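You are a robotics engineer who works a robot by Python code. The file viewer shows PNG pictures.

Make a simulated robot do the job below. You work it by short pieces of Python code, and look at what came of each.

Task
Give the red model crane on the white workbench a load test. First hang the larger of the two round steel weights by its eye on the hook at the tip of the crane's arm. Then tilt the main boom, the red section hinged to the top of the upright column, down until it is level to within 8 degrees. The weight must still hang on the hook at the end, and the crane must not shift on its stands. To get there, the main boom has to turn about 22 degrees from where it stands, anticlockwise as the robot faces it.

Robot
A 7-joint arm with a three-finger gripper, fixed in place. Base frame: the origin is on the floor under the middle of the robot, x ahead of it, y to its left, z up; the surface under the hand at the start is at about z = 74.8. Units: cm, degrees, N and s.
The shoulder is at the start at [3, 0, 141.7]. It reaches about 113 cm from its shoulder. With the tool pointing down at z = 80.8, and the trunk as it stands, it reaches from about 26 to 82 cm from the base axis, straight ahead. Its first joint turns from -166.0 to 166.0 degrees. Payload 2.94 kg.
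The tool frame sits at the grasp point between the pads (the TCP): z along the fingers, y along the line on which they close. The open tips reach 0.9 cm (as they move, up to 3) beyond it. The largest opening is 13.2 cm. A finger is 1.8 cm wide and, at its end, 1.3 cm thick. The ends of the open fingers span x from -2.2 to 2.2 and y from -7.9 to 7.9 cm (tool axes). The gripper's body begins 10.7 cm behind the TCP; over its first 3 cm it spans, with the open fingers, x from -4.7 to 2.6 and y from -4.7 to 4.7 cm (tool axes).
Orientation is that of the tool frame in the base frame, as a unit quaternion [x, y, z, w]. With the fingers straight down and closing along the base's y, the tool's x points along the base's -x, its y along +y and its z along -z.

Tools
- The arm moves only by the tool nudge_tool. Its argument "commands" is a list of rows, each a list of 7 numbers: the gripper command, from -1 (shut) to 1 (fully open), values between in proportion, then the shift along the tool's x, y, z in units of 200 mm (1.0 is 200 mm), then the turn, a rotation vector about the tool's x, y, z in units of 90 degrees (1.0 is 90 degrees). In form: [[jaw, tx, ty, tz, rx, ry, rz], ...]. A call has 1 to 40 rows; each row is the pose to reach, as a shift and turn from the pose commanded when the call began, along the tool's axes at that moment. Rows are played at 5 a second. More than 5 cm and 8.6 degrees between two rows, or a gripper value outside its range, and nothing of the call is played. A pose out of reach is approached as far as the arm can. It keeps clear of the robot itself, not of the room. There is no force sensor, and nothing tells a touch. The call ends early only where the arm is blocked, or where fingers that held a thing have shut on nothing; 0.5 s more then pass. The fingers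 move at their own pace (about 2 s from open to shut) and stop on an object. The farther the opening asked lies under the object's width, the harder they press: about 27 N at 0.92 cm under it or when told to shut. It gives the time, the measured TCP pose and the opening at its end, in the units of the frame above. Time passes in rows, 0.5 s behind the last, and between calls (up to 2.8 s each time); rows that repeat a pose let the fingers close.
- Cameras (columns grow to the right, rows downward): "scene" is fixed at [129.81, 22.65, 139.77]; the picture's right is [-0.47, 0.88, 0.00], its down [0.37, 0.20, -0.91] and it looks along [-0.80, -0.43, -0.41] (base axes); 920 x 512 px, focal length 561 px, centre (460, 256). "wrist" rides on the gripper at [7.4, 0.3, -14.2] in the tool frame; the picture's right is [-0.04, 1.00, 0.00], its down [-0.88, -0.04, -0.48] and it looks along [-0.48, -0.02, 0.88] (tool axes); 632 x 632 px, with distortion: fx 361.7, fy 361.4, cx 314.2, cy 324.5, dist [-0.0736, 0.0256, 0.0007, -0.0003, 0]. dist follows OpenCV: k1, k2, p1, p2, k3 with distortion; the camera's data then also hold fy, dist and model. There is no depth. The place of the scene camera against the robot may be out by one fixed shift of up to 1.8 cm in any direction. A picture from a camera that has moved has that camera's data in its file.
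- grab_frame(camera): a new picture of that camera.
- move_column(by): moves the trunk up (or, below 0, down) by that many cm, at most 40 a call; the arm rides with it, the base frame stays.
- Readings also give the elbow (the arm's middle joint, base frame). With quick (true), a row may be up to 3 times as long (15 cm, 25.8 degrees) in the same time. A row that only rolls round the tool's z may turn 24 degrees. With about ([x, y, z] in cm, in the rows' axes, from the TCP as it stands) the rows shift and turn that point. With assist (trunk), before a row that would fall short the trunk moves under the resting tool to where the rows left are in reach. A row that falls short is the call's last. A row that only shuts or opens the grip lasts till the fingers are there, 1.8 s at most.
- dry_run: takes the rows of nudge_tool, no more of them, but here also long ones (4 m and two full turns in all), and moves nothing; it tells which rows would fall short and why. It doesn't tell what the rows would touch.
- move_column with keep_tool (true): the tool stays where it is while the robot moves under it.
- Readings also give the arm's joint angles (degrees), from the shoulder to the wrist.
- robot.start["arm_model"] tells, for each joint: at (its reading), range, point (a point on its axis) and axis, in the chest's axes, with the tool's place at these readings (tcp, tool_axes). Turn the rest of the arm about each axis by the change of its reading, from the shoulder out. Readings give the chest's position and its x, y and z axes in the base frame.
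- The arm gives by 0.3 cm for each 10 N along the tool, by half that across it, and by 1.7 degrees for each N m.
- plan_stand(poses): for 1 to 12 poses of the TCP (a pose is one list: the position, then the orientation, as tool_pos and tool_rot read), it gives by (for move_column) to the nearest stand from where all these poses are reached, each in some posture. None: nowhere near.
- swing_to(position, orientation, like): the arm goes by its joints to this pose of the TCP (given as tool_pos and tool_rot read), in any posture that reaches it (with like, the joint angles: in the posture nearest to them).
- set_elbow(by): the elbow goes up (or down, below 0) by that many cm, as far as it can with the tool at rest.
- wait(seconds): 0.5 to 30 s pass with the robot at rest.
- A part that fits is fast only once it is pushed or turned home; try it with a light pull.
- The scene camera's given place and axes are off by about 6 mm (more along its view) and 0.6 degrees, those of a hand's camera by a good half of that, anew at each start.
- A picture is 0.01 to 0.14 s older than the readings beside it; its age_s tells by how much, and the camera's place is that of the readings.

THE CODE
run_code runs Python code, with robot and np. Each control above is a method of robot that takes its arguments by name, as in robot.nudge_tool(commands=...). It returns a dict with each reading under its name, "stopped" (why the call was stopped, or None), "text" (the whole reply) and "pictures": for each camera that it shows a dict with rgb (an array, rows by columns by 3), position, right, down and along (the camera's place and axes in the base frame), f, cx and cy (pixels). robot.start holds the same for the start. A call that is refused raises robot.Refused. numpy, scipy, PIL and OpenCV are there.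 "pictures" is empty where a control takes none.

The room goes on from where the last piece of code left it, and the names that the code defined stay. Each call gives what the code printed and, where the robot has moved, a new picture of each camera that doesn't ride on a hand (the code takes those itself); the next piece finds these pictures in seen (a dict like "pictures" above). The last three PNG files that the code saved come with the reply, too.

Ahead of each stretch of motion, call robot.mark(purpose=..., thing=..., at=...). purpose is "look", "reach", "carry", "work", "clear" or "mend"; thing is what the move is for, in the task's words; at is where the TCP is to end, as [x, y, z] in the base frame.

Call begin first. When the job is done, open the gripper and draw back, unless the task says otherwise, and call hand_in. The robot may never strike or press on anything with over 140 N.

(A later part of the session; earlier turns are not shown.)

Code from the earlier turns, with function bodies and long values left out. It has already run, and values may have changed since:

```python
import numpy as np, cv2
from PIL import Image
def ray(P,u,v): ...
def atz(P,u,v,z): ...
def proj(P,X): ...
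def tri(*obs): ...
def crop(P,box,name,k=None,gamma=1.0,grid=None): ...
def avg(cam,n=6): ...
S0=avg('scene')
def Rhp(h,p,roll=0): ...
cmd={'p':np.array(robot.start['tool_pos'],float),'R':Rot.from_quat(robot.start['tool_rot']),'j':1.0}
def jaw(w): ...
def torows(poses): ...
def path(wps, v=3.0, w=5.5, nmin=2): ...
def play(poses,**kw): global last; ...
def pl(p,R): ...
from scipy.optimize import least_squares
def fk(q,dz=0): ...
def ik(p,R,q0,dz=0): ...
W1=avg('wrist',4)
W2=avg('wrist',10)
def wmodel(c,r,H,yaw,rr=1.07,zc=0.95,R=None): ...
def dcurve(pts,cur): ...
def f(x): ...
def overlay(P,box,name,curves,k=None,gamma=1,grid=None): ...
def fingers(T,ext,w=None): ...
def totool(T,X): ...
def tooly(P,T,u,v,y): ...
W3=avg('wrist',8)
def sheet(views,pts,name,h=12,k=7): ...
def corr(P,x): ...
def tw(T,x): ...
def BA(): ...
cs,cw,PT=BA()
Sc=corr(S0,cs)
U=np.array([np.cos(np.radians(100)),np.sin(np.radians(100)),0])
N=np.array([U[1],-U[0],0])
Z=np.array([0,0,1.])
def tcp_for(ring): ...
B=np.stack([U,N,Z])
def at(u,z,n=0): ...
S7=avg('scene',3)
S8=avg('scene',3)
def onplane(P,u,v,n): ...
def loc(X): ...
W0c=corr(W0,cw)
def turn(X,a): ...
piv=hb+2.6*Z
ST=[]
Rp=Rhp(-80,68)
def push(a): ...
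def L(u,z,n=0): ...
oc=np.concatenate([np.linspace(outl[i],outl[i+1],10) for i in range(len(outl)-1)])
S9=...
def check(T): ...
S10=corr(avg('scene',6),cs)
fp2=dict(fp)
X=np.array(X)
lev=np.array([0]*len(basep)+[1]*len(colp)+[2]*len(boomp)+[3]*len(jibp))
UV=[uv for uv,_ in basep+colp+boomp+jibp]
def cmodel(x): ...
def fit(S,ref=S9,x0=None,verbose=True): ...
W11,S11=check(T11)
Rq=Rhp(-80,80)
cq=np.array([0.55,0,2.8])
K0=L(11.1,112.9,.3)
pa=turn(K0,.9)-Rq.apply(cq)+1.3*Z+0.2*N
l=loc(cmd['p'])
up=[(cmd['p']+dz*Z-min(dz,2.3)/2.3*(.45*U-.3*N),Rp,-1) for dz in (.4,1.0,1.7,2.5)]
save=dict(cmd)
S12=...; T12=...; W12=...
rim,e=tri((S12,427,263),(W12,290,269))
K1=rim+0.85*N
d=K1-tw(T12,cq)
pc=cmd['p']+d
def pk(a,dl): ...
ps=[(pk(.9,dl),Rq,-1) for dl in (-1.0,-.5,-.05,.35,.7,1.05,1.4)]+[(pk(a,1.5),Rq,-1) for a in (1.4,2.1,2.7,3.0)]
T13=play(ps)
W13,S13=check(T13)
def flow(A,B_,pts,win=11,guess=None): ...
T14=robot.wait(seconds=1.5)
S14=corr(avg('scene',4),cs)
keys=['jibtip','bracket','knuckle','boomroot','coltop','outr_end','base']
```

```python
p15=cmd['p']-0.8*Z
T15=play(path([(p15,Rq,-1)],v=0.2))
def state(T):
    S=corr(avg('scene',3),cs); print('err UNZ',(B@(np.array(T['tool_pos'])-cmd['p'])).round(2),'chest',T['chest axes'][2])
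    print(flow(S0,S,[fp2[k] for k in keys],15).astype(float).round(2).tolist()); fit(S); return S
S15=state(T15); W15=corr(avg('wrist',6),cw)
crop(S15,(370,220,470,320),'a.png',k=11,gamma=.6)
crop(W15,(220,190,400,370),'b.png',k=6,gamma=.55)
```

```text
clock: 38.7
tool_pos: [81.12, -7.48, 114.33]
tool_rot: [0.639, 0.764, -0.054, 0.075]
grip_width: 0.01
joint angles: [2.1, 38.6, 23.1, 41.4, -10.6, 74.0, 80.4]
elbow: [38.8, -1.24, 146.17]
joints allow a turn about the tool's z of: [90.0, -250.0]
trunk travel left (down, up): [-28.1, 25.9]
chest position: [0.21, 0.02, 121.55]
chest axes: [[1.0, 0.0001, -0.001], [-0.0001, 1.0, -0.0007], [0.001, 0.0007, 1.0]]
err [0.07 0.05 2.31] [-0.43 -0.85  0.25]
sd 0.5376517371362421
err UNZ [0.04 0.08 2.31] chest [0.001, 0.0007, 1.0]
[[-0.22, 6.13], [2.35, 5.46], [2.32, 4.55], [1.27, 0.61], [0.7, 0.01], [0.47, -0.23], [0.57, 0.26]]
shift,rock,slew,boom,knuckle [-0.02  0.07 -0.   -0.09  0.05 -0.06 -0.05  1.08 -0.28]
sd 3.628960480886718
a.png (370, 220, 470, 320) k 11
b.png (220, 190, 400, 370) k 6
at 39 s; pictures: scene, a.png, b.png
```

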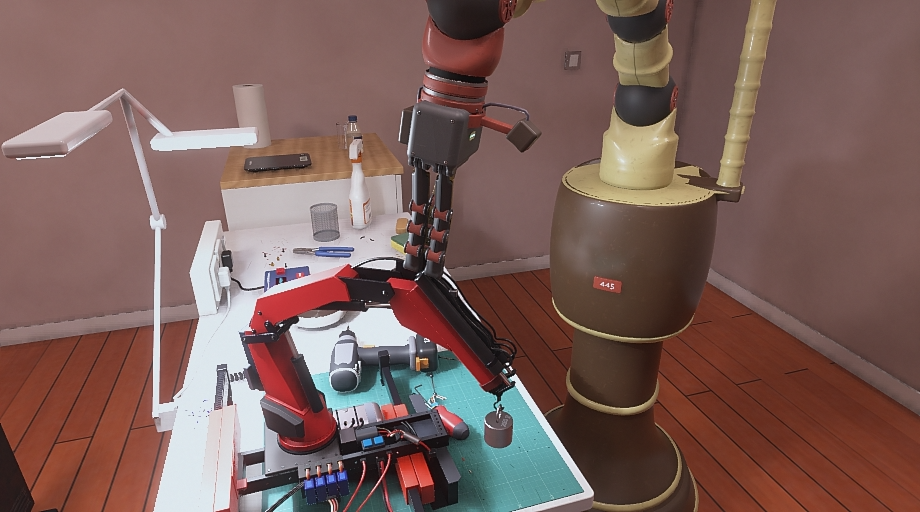

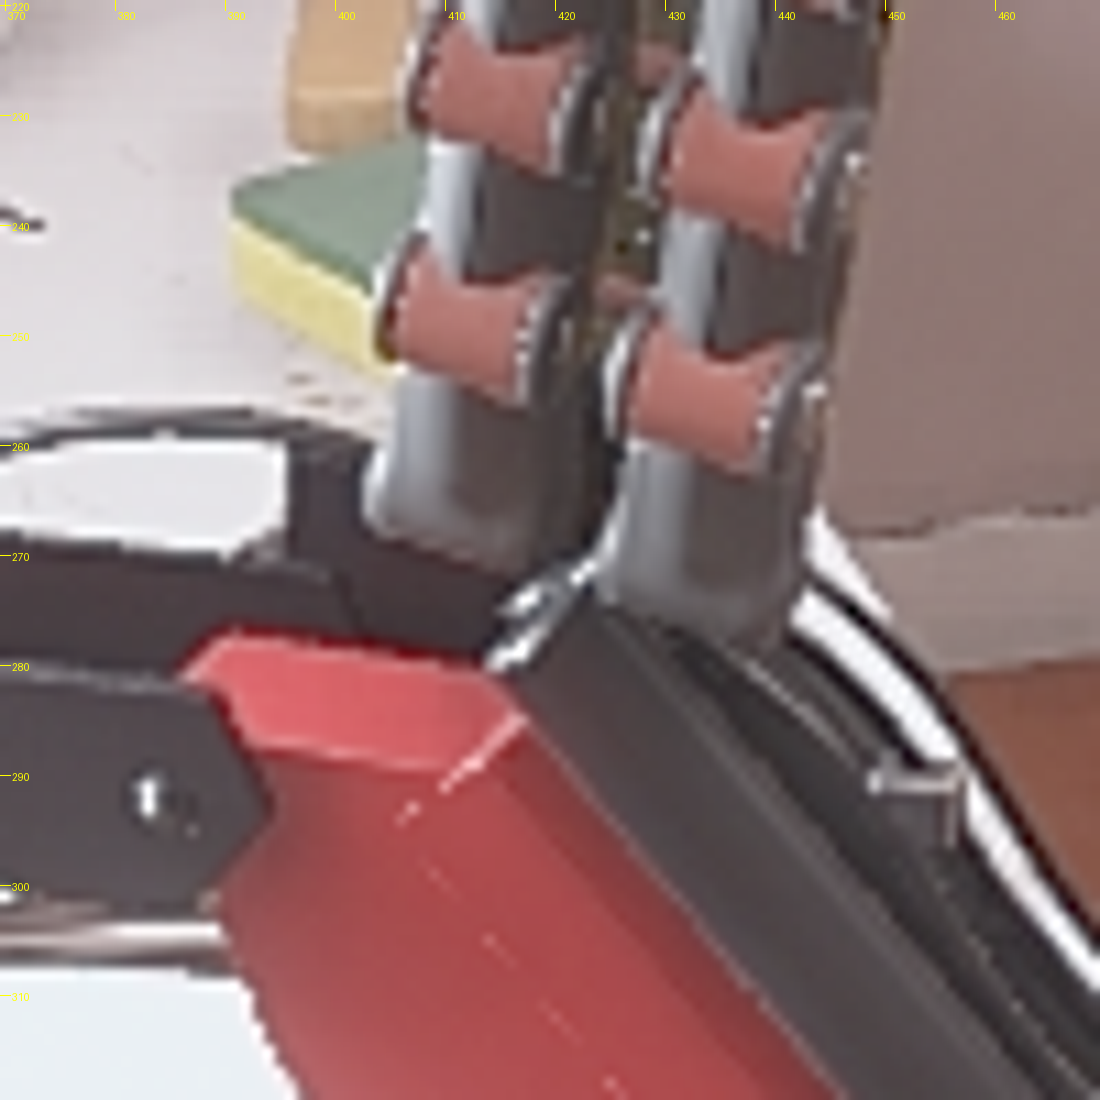

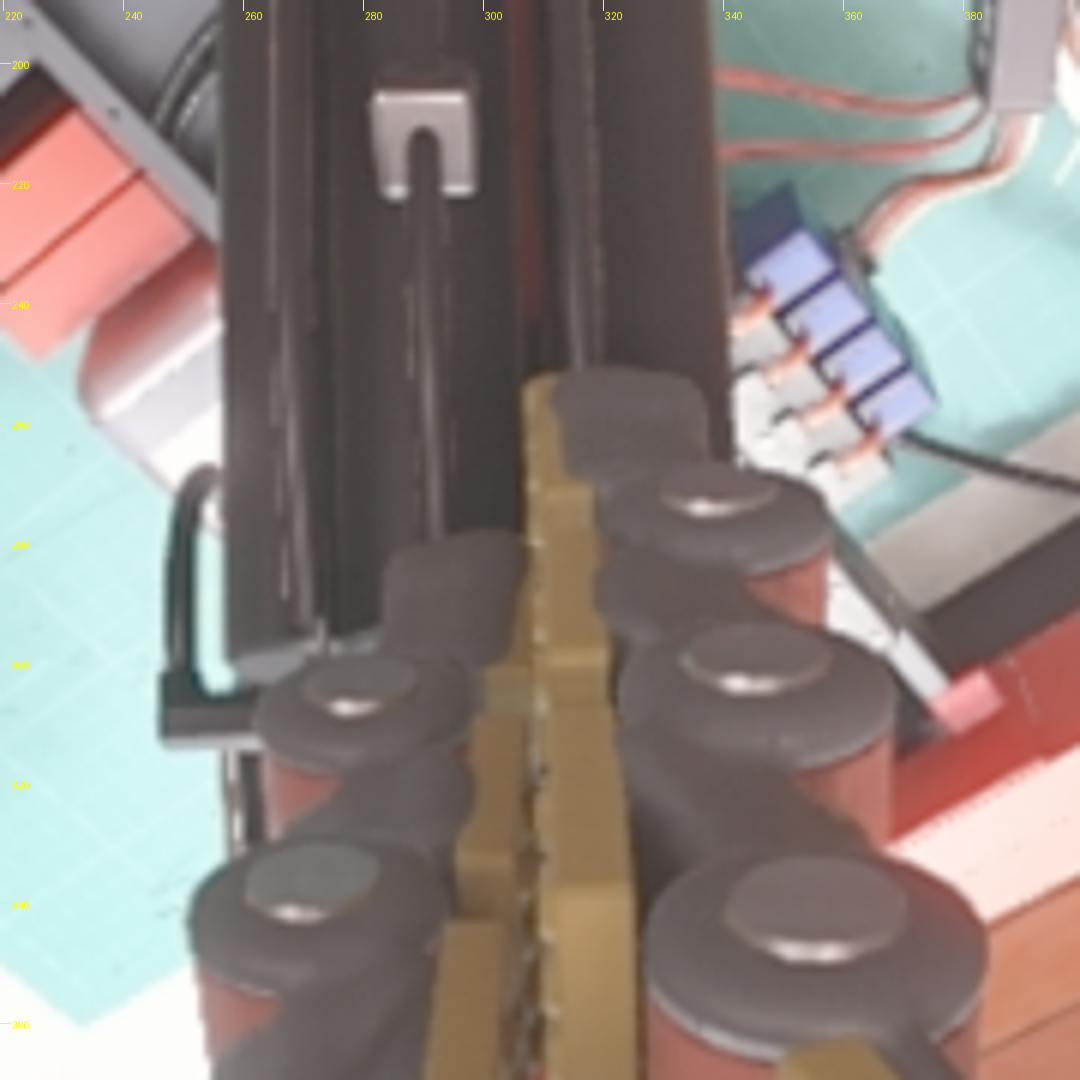

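```python
T16=robot.wait(seconds=1.0); print(T16['text']); S16=state(T16)
```

```text
clock: 39.7
tool_pos: [81.14, -7.47, 114.32]
tool_rot: [0.64, 0.763, -0.054, 0.075]
grip_width: 0.01
joint angles: [2.1, 38.7, 23.0, 41.4, -10.6, 74.1, 80.4]
elbow: [38.72, -1.49, 146.21]
trunk travel left (down, up): [-28.1, 25.9]
chest position: [0.23, 0.02, 121.55]
chest axes: [[1.0, 0.0, -0.0011], [0.0, 1.0, -0.0007], [0.0011, 0.0007, 1.0]]
sd 0.537436549313563
err UNZ [0.04 0.1  2.3 ] chest [0.0011, 0.0007, 1.0]
[[-0.3, 6.25], [2.35, 5.5], [2.31, 4.16], [1.29, 0.62], [0.69, 0.01], [0.49, -0.25], [0.57, 0.26]]
shift,rock,slew,boom,knuckle [-0.01  0.08  0.   -0.09  0.05 -0.07 -0.04  1.03  0.  ]
at 40 s; pictures: scene
```

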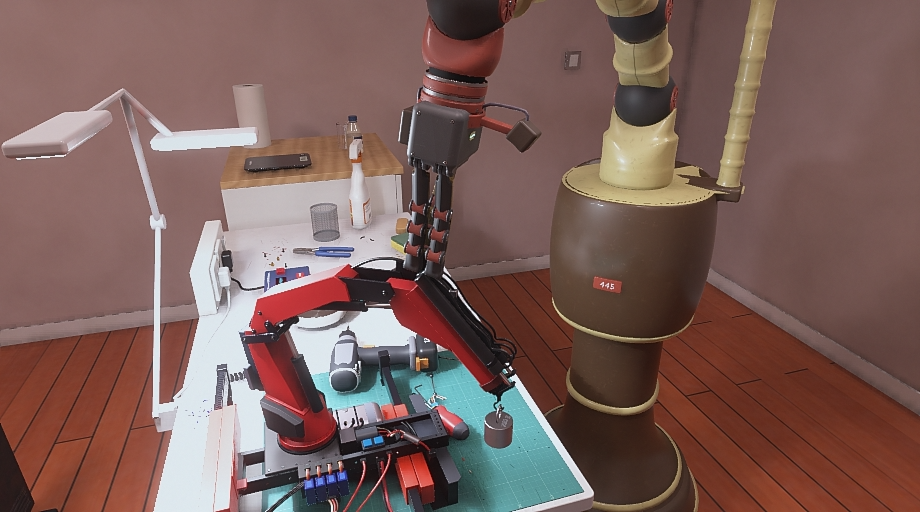

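```python
S16=corr(avg('scene',6),cs)
lp={'linkroot':(243,338),'hinge':(252,330),'pinC':(271,336),'pinB':(266,323),'crossfar':(293,318),'crossmid':(283,327),'barreltop':(295,357),'barrelbot':(318,410),'colback':(247,370),'pin2':(258,312)}
for k in lp: print(k,[flow(S0,S,[lp[k]],9)[0].astype(float).round(2).tolist() for S in (S9,S12,S14,S16)])
im=Image.new('RGB',(1600,800))
for i,P in enumerate((S0,S16)): im.paste(crop(P,(230,295,310,375),'t.png',k=10,gamma=.6,grid=10),(i*800,0))
import os; os.remove('t.png'); im.save('a.png')
crop(W2,(340,210,540,340),'b.png',k=7,gamma=.8).rotate(180).save('b.png')
crop(W15,(0,0,632,632),'c.png',k=2,gamma=.7)
```

```text
sd 0.6630572785624574
linkroot [[0.05, -0.09], [0.56, -0.06], [0.8, 0.16], [0.82, 0.19]]
hinge [[0.01, -0.02], [0.71, -0.04], [0.85, 0.02], [0.94, 0.01]]
pinC [[0.01, 0.14], [0.35, 0.37], [0.62, 0.51], [0.79, 0.45]]
pinB [[0.02, 0.02], [0.58, 0.44], [0.75, 0.57], [0.92, 0.69]]
crossfar [[0.06, 0.11], [0.34, 0.54], [0.29, 0.82], [0.6, 1.03]]
crossmid [[0.14, 0.01], [0.91, 0.13], [1.27, -0.0], [1.36, 0.23]]
barreltop [[0.06, 0.04], [0.3, 0.28], [0.48, 0.33], [0.59, 0.38]]
barrelbot [[0.07, 0.01], [0.35, 0.11], [0.45, 0.21], [0.58, 0.25]]
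colback [[0.03, -0.07], [0.53, -0.09], [0.6, -0.1], [0.64, -0.12]]
pin2 [[0.06, 0.18], [0.6, 0.2], [0.72, 0.17], [0.93, 0.41]]
t.png (230, 295, 310, 375) k 10
t.png (230, 295, 310, 375) k 10
b.png (340, 210, 540, 340) k 7
c.png (0, 0, 632, 632) k 2
at 40 s; pictures: a.png, b.png, c.png
```

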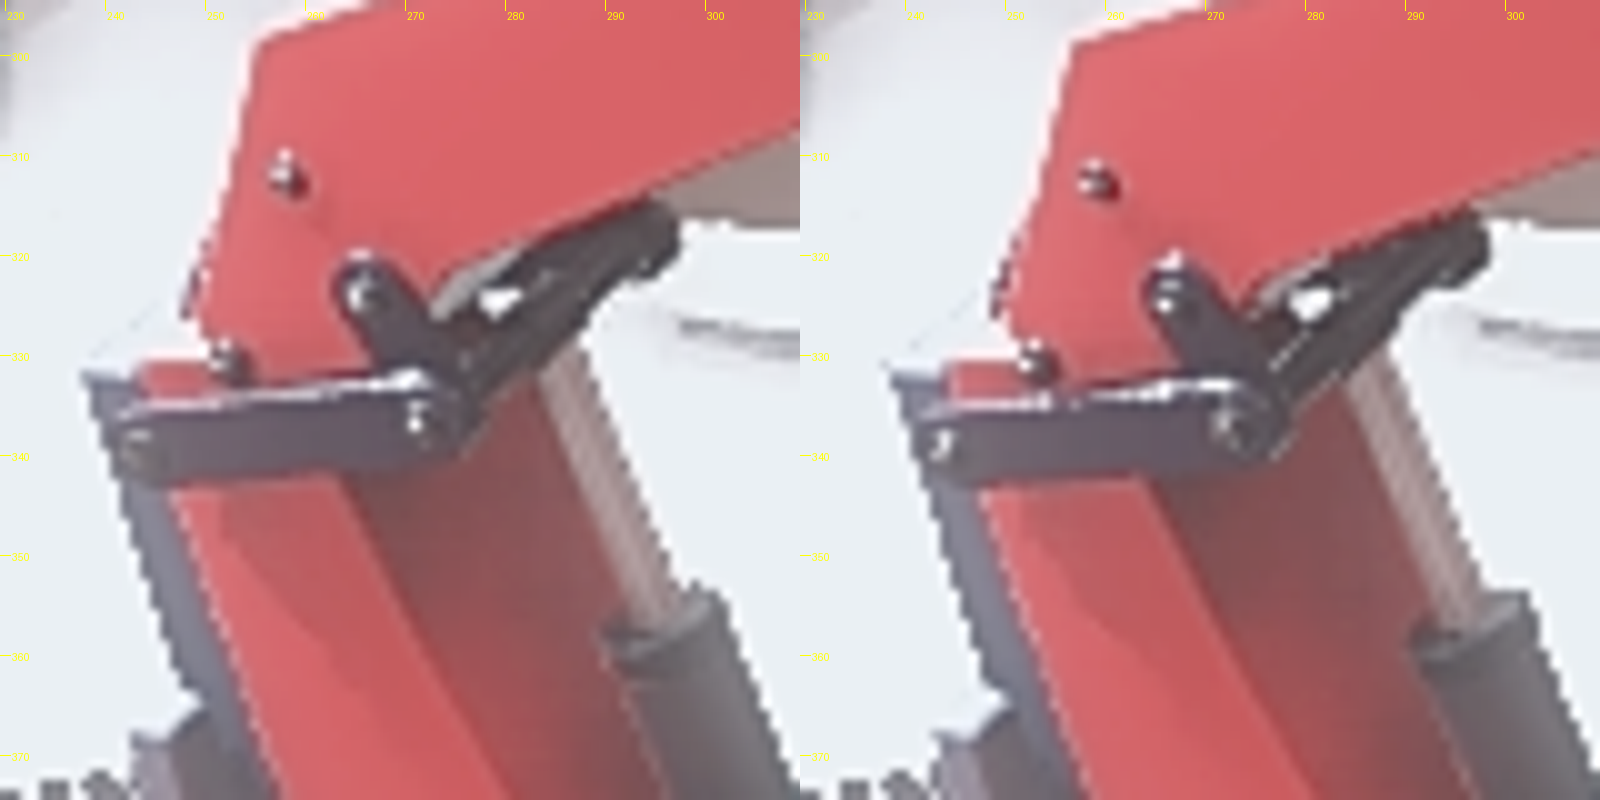

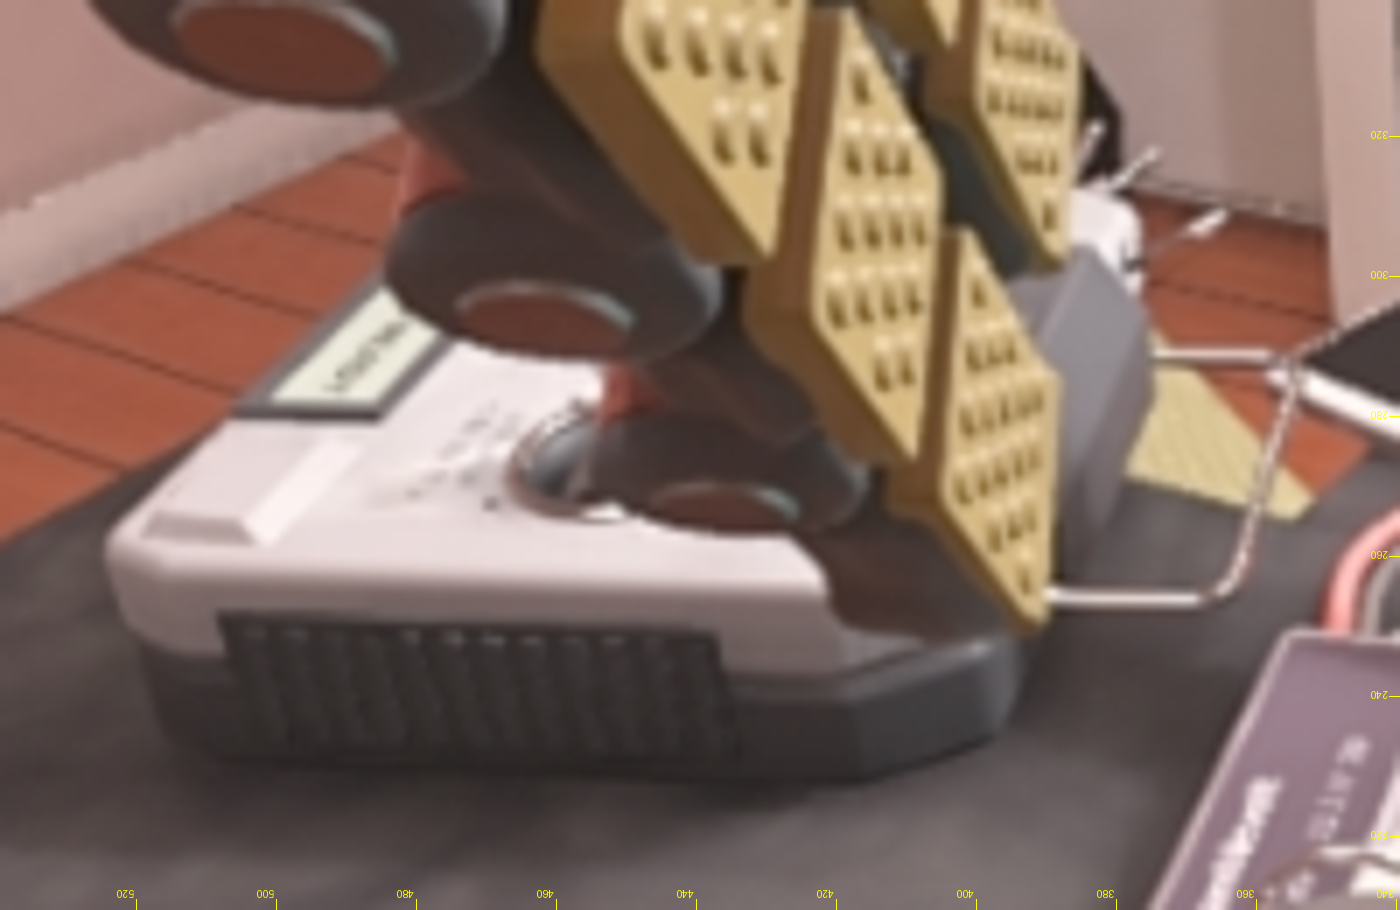

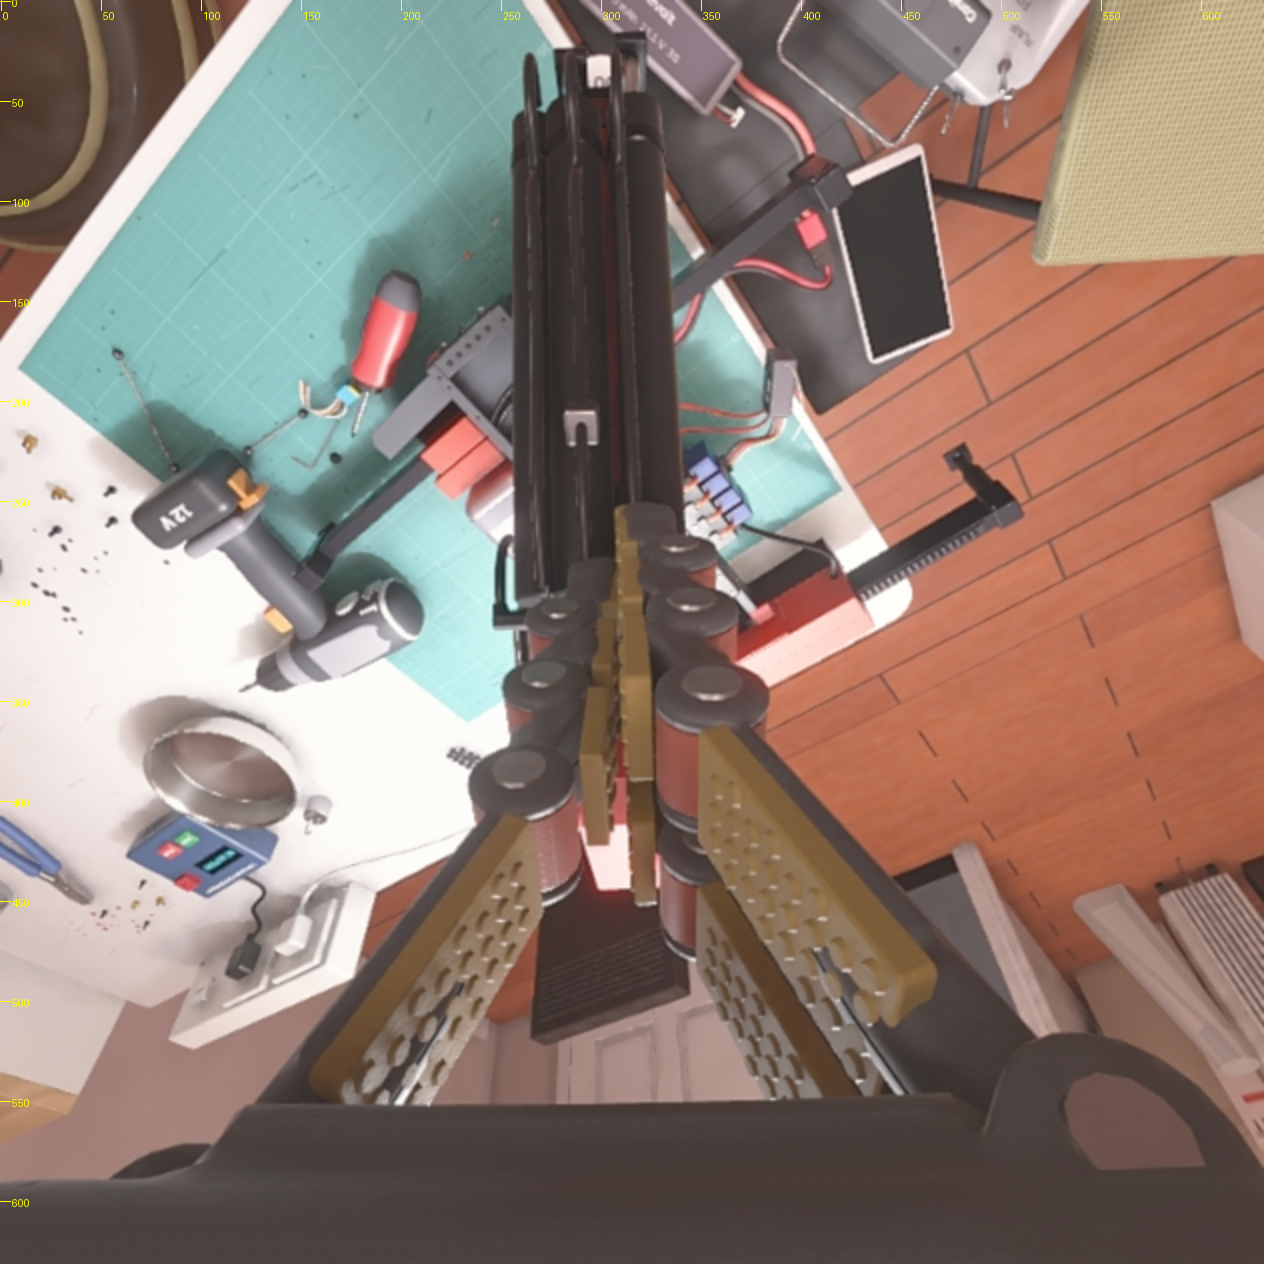

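```python
p17=cmd['p']-0.7*Z+0.22*U
T17=play(path([(p17,Rq,-1)],v=0.2))
S17=state(T17); W17=corr(avg('wrist',6),cw)
crop(S17,(370,220,470,320),'a.png',k=11,gamma=.6)
crop(W17,(170,190,450,500),'b.png',k=4,gamma=.55)
```

```text
clock: 41.0
tool_pos: [81.12, -7.3, 113.81]
tool_rot: [0.64, 0.763, -0.053, 0.075]
grip_width: 0.01
joint angles: [1.9, 38.6, 23.4, 41.7, -10.6, 73.4, 80.8]
elbow: [38.76, -1.16, 145.96]
joints allow a turn about the tool's z of: [90.0, -250.0]
trunk travel left (down, up): [-28.1, 25.9]
chest position: [0.18, 0.04, 121.55]
chest axes: [[1.0, 0.0, -0.0007], [0.0, 1.0, -0.0009], [0.0007, 0.0009, 1.0]]
err [0.11 0.01 2.49] [-0.34 -0.94  0.1 ]
sd 0.537452265171753
err UNZ [-0.01  0.11  2.49] chest [0.0007, 0.0009, 1.0]
[[-0.46, 11.12], [0.51, 0.7], [4.26, 7.44], [1.92, 1.15], [0.72, 0.0], [0.63, -0.62], [0.71, 0.23]]
shift,rock,slew,boom,knuckle [-0.01  0.09  0.02 -0.16  0.11 -0.13  0.12  2.31  0.17]
sd 1.9764698448582334
a.png (370, 220, 470, 320) k 11
b.png (170, 190, 450, 500) k 4
at 41 s; pictures: scene, a.png, b.png
```

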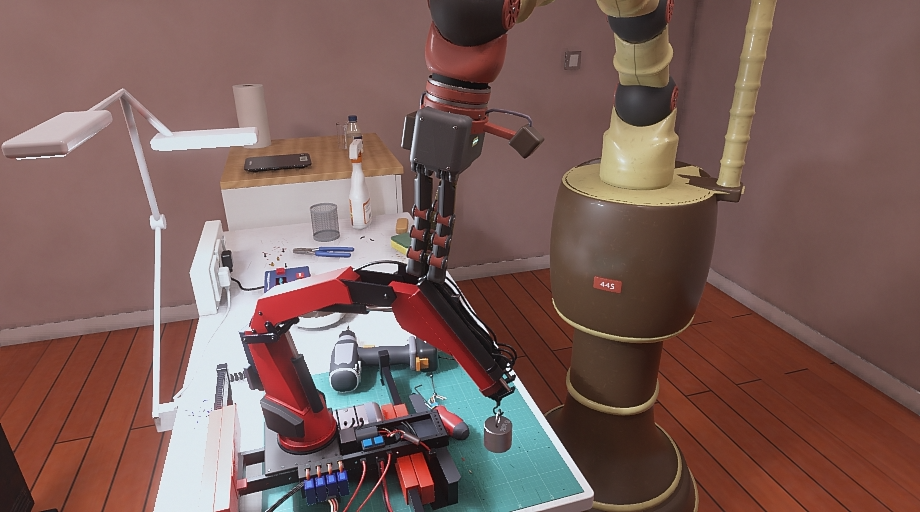

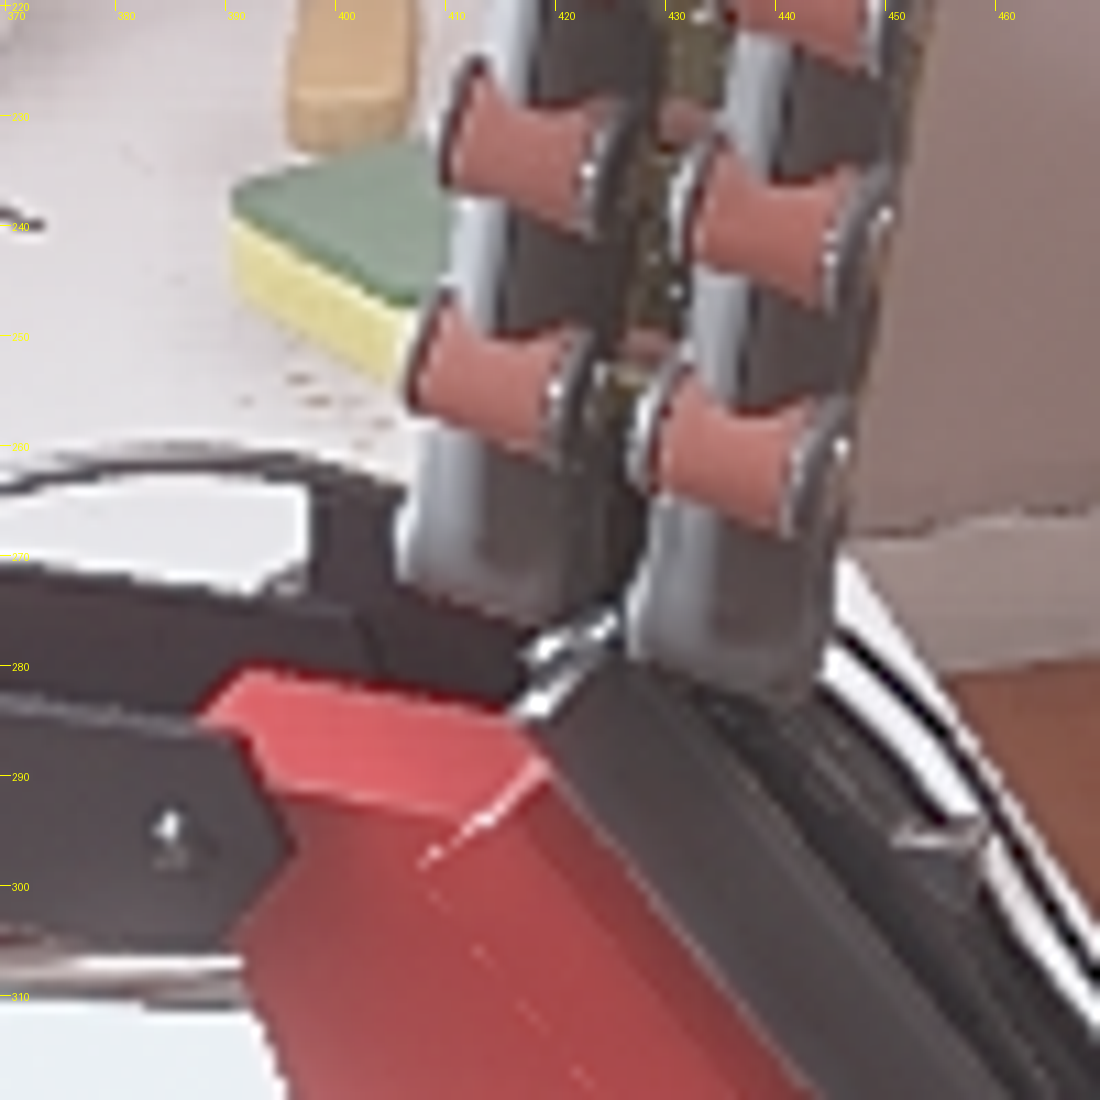

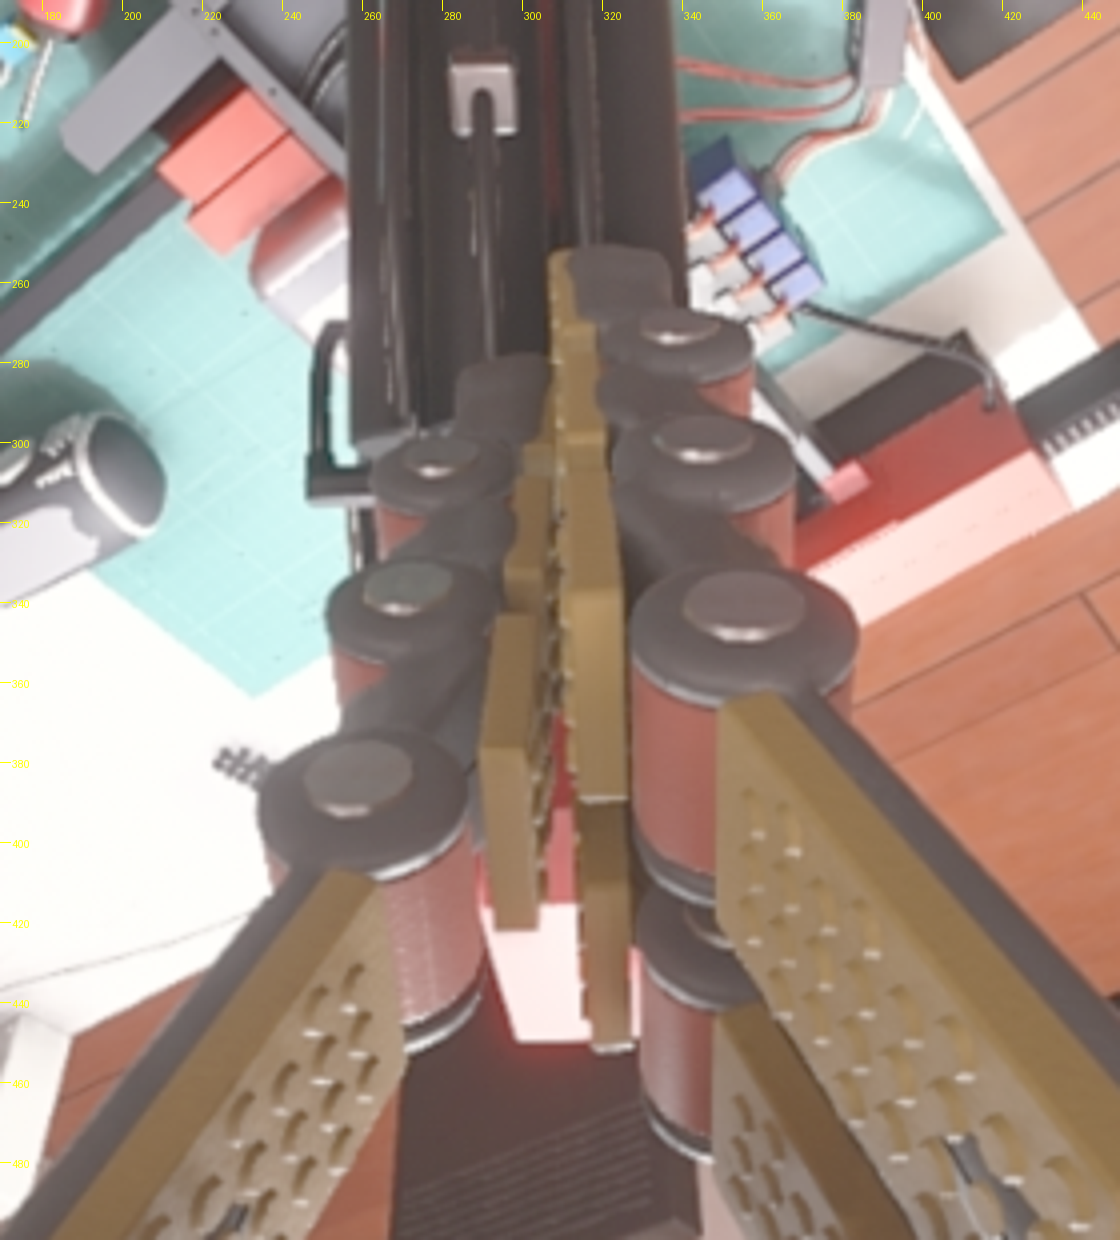

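```python
a0=2.65; Kc=tw(T17,[0.2,0,2.6]); P17=cmd['p'].copy(); print(loc(Kc))
def pk2(a,du,dn): return P17+turn(Kc,a-a0)-Kc+du*U+dn*N
def fit2(S,a):
    x=np.zeros(9); x[7]=a-.33
    g=cv2.cvtColor(S['rgb'],cv2.COLOR_RGB2GRAY)
    for it in range(2):
        pr=proj(Sc,cmodel(x)); p0=proj(Sc,X); fl=np.zeros((len(UV),2))
        m=lev<2; fl[m]=flow(S9,S,np.array(UV)[m],13)
        q=np.array([L(-12,100,1.7),L(22,98,1.7),L(22,114,1.7),L(-12,112,1.7)])
        Hm=cv2.getPerspectiveTransform(proj(Sc,q).astype(np.float32),proj(Sc,turn(q,x[7])).astype(np.float32))
        wp={'rgb':cv2.warpPerspective(S9['rgb'],Hm,(920,512),flags=cv2.INTER_CUBIC)}
        for i in np.where(~m)[0]:
            c=cv2.perspectiveTransform(np.array([[UV[i]]],np.float32),Hm)[0,0]
            t=cv2.getRectSubPix(wp['rgb'],(11,11),tuple(map(float,c))); s=cv2.getRectSubPix(S['rgb'],(27,27),tuple(map(float,c)))
            up=lambda im:cv2.resize(im,None,fx=4,fy=4,interpolation=cv2.INTER_CUBIC)
            R_=cv2.matchTemplate(up(s),up(t),cv2.TM_SQDIFF); j=np.unravel_index(R_.argmin(),R_.shape)
            fl[i]=c+np.array(j[::-1])/4-8-np.array(UV[i])
        sg=np.where(m,.15,.4)[:,None]
        x=least_squares(lambda x:np.r_[((proj(Sc,cmodel(x))-p0-fl)/sg).ravel(),x[:3]/.3,x[8]/1],x,loss='cauchy').x
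    print('shift',x[:3].round(2),'rock',x[3:6].round(2),'slew',x[6].round(2),'boom total',(x[7]+.33).round(2),'knuckle',x[8].round(2),'outrigger',fl[0].round(2)); return x
def state2(T,a):
    S=corr(avg('scene',3),cs); W=corr(avg('wrist',4),cw); print('err UNZ',(B@(np.array(T['tool_pos'])-cmd['p'])).round(2),'chest',T['chest axes'][2])
    x=fit2(S,a); crop(S,(360,240,560,512),'a.png',k=5,gamma=.65); crop(W,(170,190,450,500),'b.png',k=3,gamma=.55); return S,W,x
robot.mark(purpose='work',thing='main boom, tilt down to level',at=(pk2(22.5,-.2,-.2)+2.4*Z).round(1).tolist())
A=np.linspace(a0,7.5,12)[1:]
T18=play([(pk2(a,-.08*min(1,(i+1)/4),-.12*min(1,(i+1)/3)),Rq,-1) for i,a in enumerate(A)])
S18,W18,x18=state2(T18,7.3)
```

```text
[ 11.77   0.32 111.22]
clock: 43.6
tool_pos: [80.93, -6.41, 111.55]
tool_rot: [0.639, 0.763, -0.053, 0.075]
grip_width: 0.01
joint angles: [1.4, 38.6, 24.7, 42.8, -10.7, 71.3, 81.8]
elbow: [38.9, -0.83, 145.61]
joints allow a turn about the tool's z of: [90.0, -250.0]
trunk travel left (down, up): [-28.1, 25.9]
chest position: [0.2, 0.07, 121.55]
chest axes: [[1.0, 0.0, -0.0008], [0.0, 1.0, -0.0011], [0.0008, 0.0011, 1.0]]
err [0.17 0.18 2.36] [-0.35 -0.93  0.18]
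sd 0.5373283354044568
sd 3.8146996496860344
err UNZ [0.15 0.2  2.36] chest [0.0008, 0.0011, 1.0]
shift [-0.01  0.1  -0.01] rock [-0.02  0.05 -0.14] slew -0.14 boom total 7.61 knuckle 0.13 outrigger [ 0.55 -0.12]
a.png (360, 240, 560, 512) k 5
b.png (170, 190, 450, 500) k 3
at 44 s; pictures: scene, a.png, b.png
```

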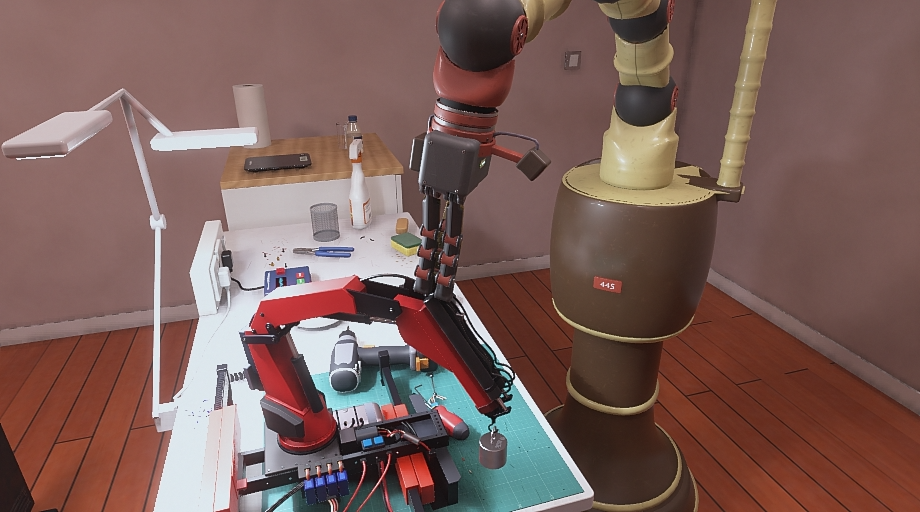

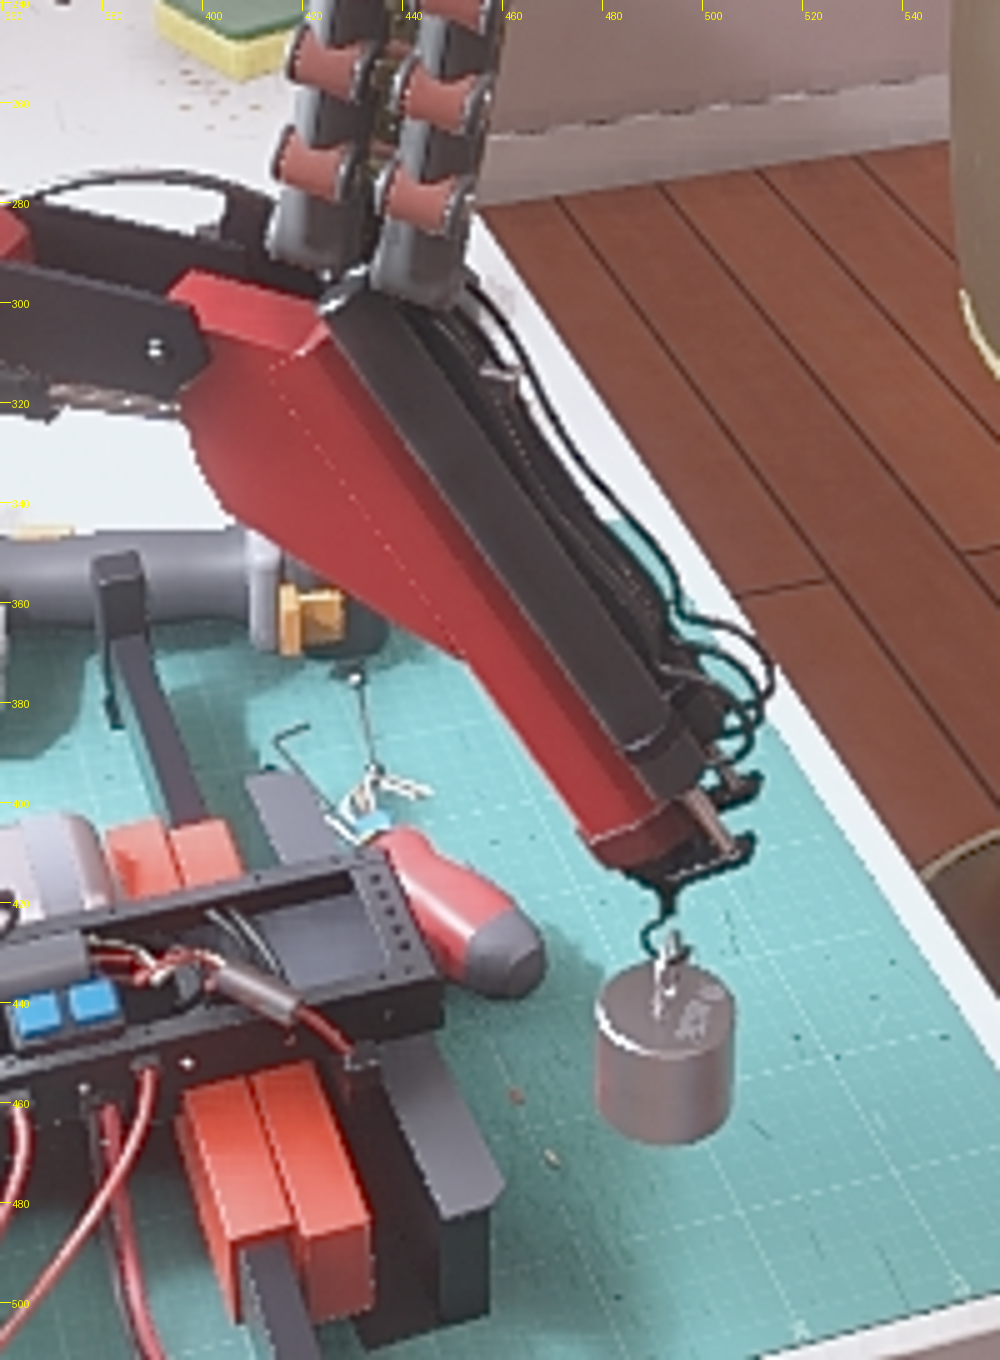

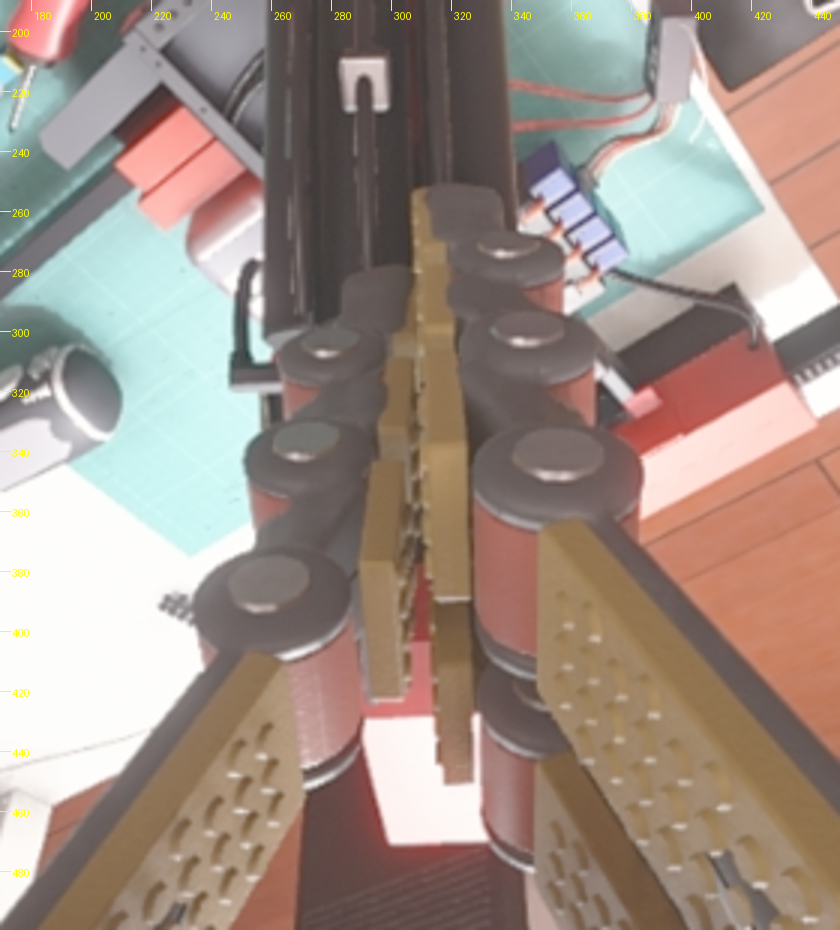

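```python
A=np.linspace(7.5,18,19)[1:]
T19=play([(pk2(a,np.interp(a,[7.5,18],[-.08,-.14]),np.interp(a,[7.5,18],[-.12,-.17])),Rq,-1) for a in A])
S19,W19,x19=state2(T19,18.2)
```

```text
clock: 47.6
tool_pos: [80.72, -5.3, 106.67]
tool_rot: [0.641, 0.762, -0.055, 0.075]
grip_width: 0.01
joint angles: [0.5, 39.5, 27.1, 44.2, -11.0, 66.9, 83.6]
elbow: [39.36, -0.19, 143.93]
joints allow a turn about the tool's z of: [90.0, -250.0]
trunk travel left (down, up): [-28.1, 25.9]
chest position: [0.12, 0.3, 121.52]
chest axes: [[1.0, 0.0, -0.0011], [0.0, 1.0, -0.0017], [0.0011, 0.0017, 1.0]]
err [0.2  0.19 2.3 ] [-0.52 -0.81 -0.08]
sd 0.5373402593320458
sd 2.8405049434579133
err UNZ [0.16 0.23 2.3 ] chest [0.0011, 0.0017, 1.0]
shift [ 0.    0.08 -0.02] rock [-0.05  0.   -0.11] slew -0.26 boom total 18.06 knuckle 0.17 outrigger [ 0.58 -0.11]
a.png (360, 240, 560, 512) k 5
b.png (170, 190, 450, 500) k 3
at 48 s; pictures: scene, a.png, b.png
```

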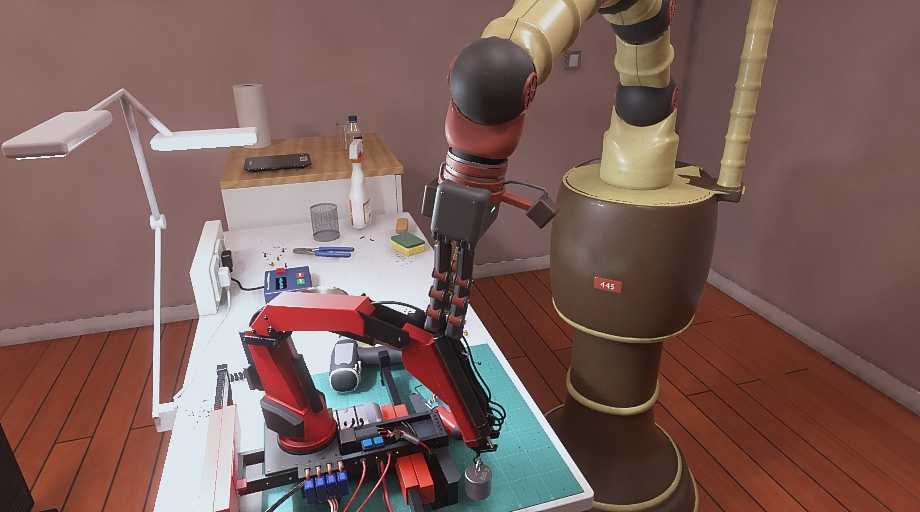

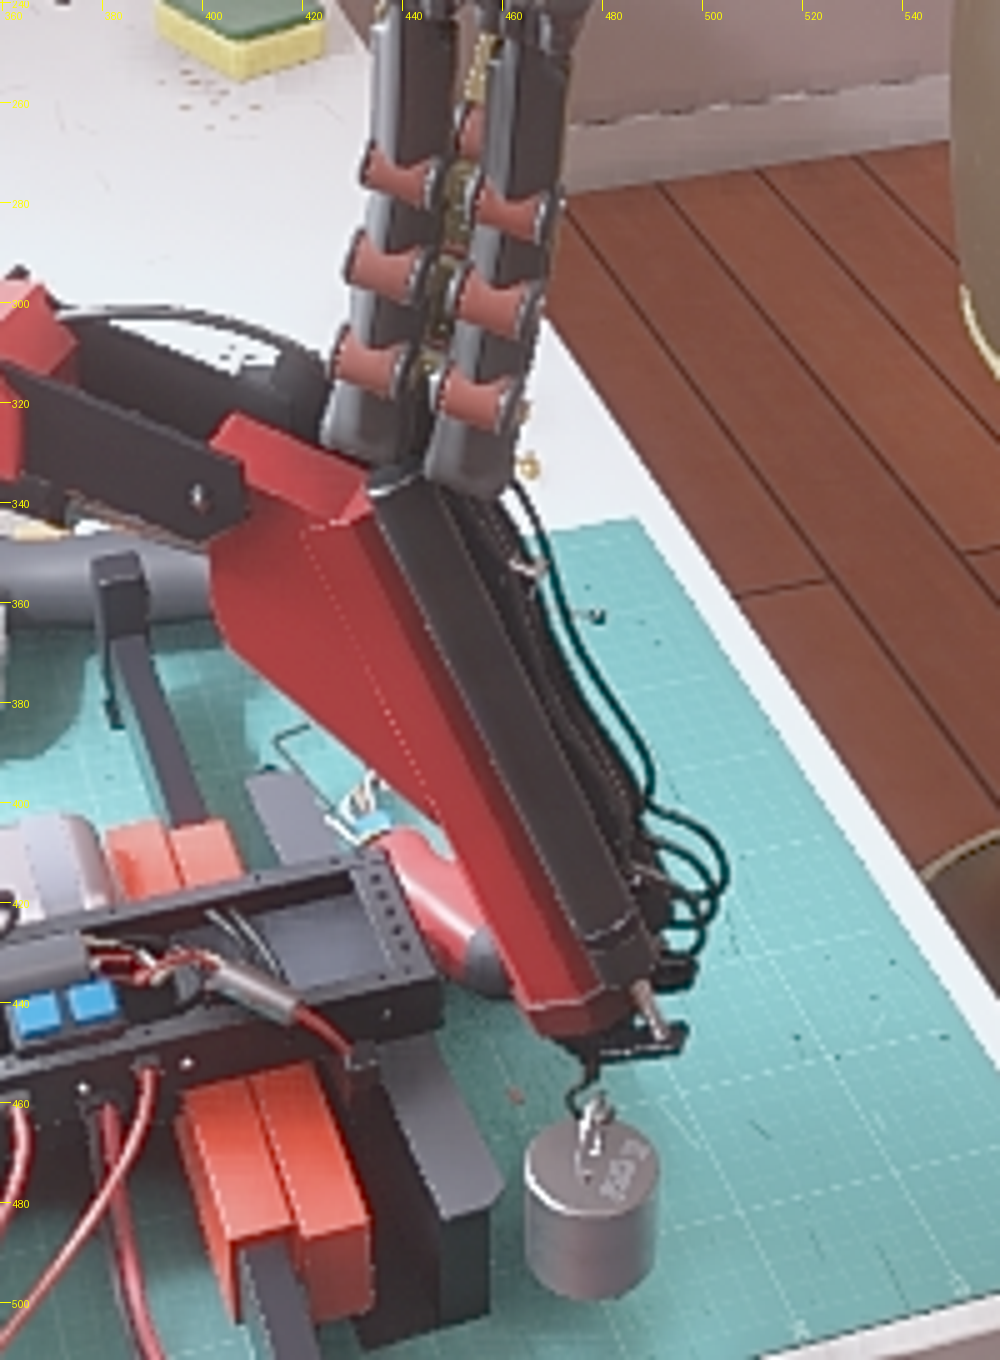

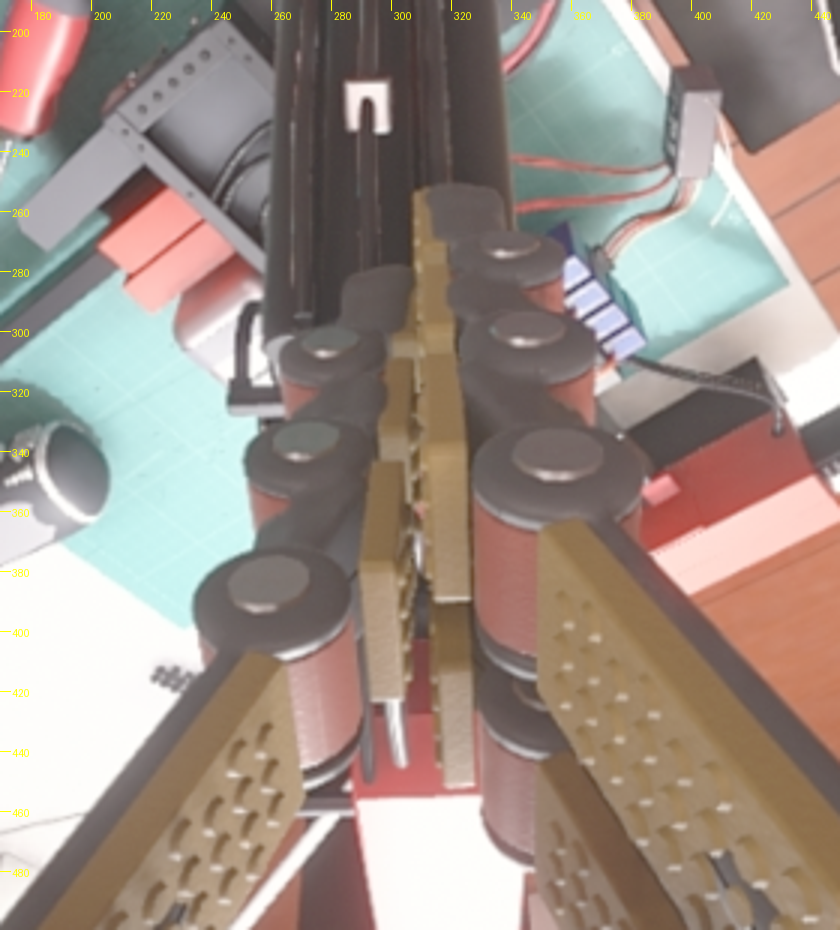

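```python
wt=onplane(Sc,477.7,472.3,0.15); print(loc(wt),loc(turn(piv,18.06)))
dw=(wt-turn(piv,18.06))
gap={a:round(float(min(np.linalg.norm((turn(piv,a)+dw-s-[0,.08,0])[:2]) for s in ST)-1.8),2) for a in (22,22.5,23,23.5,24)}; print(gap)
aE=23.0 if gap[23]>0.1 else 22.3
A=18+(aE-18)*np.array([.1,.22,.34,.46,.58,.7,.8,.89,.96,1])
T20=play([(pk2(a,np.interp(a,[18,23],[-.14,-.16]),-.17),Rq,-1) for a in A])
S20,W20,x20=state2(T20,aE)
crop(S20,(430,440,510,512),'b.png',k=12,gamma=.7)
```

```text
[17.97  0.15 82.85] [18.13  0.01 86.98]
{22: 0.5, 22.5: 0.37, 23: 0.24, 23.5: 0.11, 24: -0.03}
clock: 49.6
tool_pos: [80.77, -5.06, 104.84]
tool_rot: [0.639, 0.764, -0.053, 0.074]
grip_width: 0.01
joint angles: [0.5, 40.3, 27.7, 44.4, -11.0, 65.2, 83.8]
elbow: [39.97, -0.17, 142.91]
joints allow a turn about the tool's z of: [80.0, -250.0]
trunk travel left (down, up): [-28.1, 25.9]
chest position: [0.07, 0.31, 121.61]
chest axes: [[1.0, 0.0, 0.0], [0.0, 1.0, -0.002], [0.0, 0.002, 1.0]]
err [0.29 0.21 2.82] [-0.27 -0.84  0.25]
sd 0.5369604776952378
sd 2.5116281681772525
err UNZ [0.16 0.32 2.82] chest [0.0, 0.002, 1.0]
shift [-0.05  0.03 -0.06] rock [-0.07  0.09 -0.1 ] slew -0.29 boom total 21.57 knuckle 0.46 outrigger [ 0.56 -0.12]
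a.png (360, 240, 560, 512) k 5
b.png (170, 190, 450, 500) k 3
b.png (430, 440, 510, 512) k 12
at 50 s; pictures: scene, a.png, b.png
```

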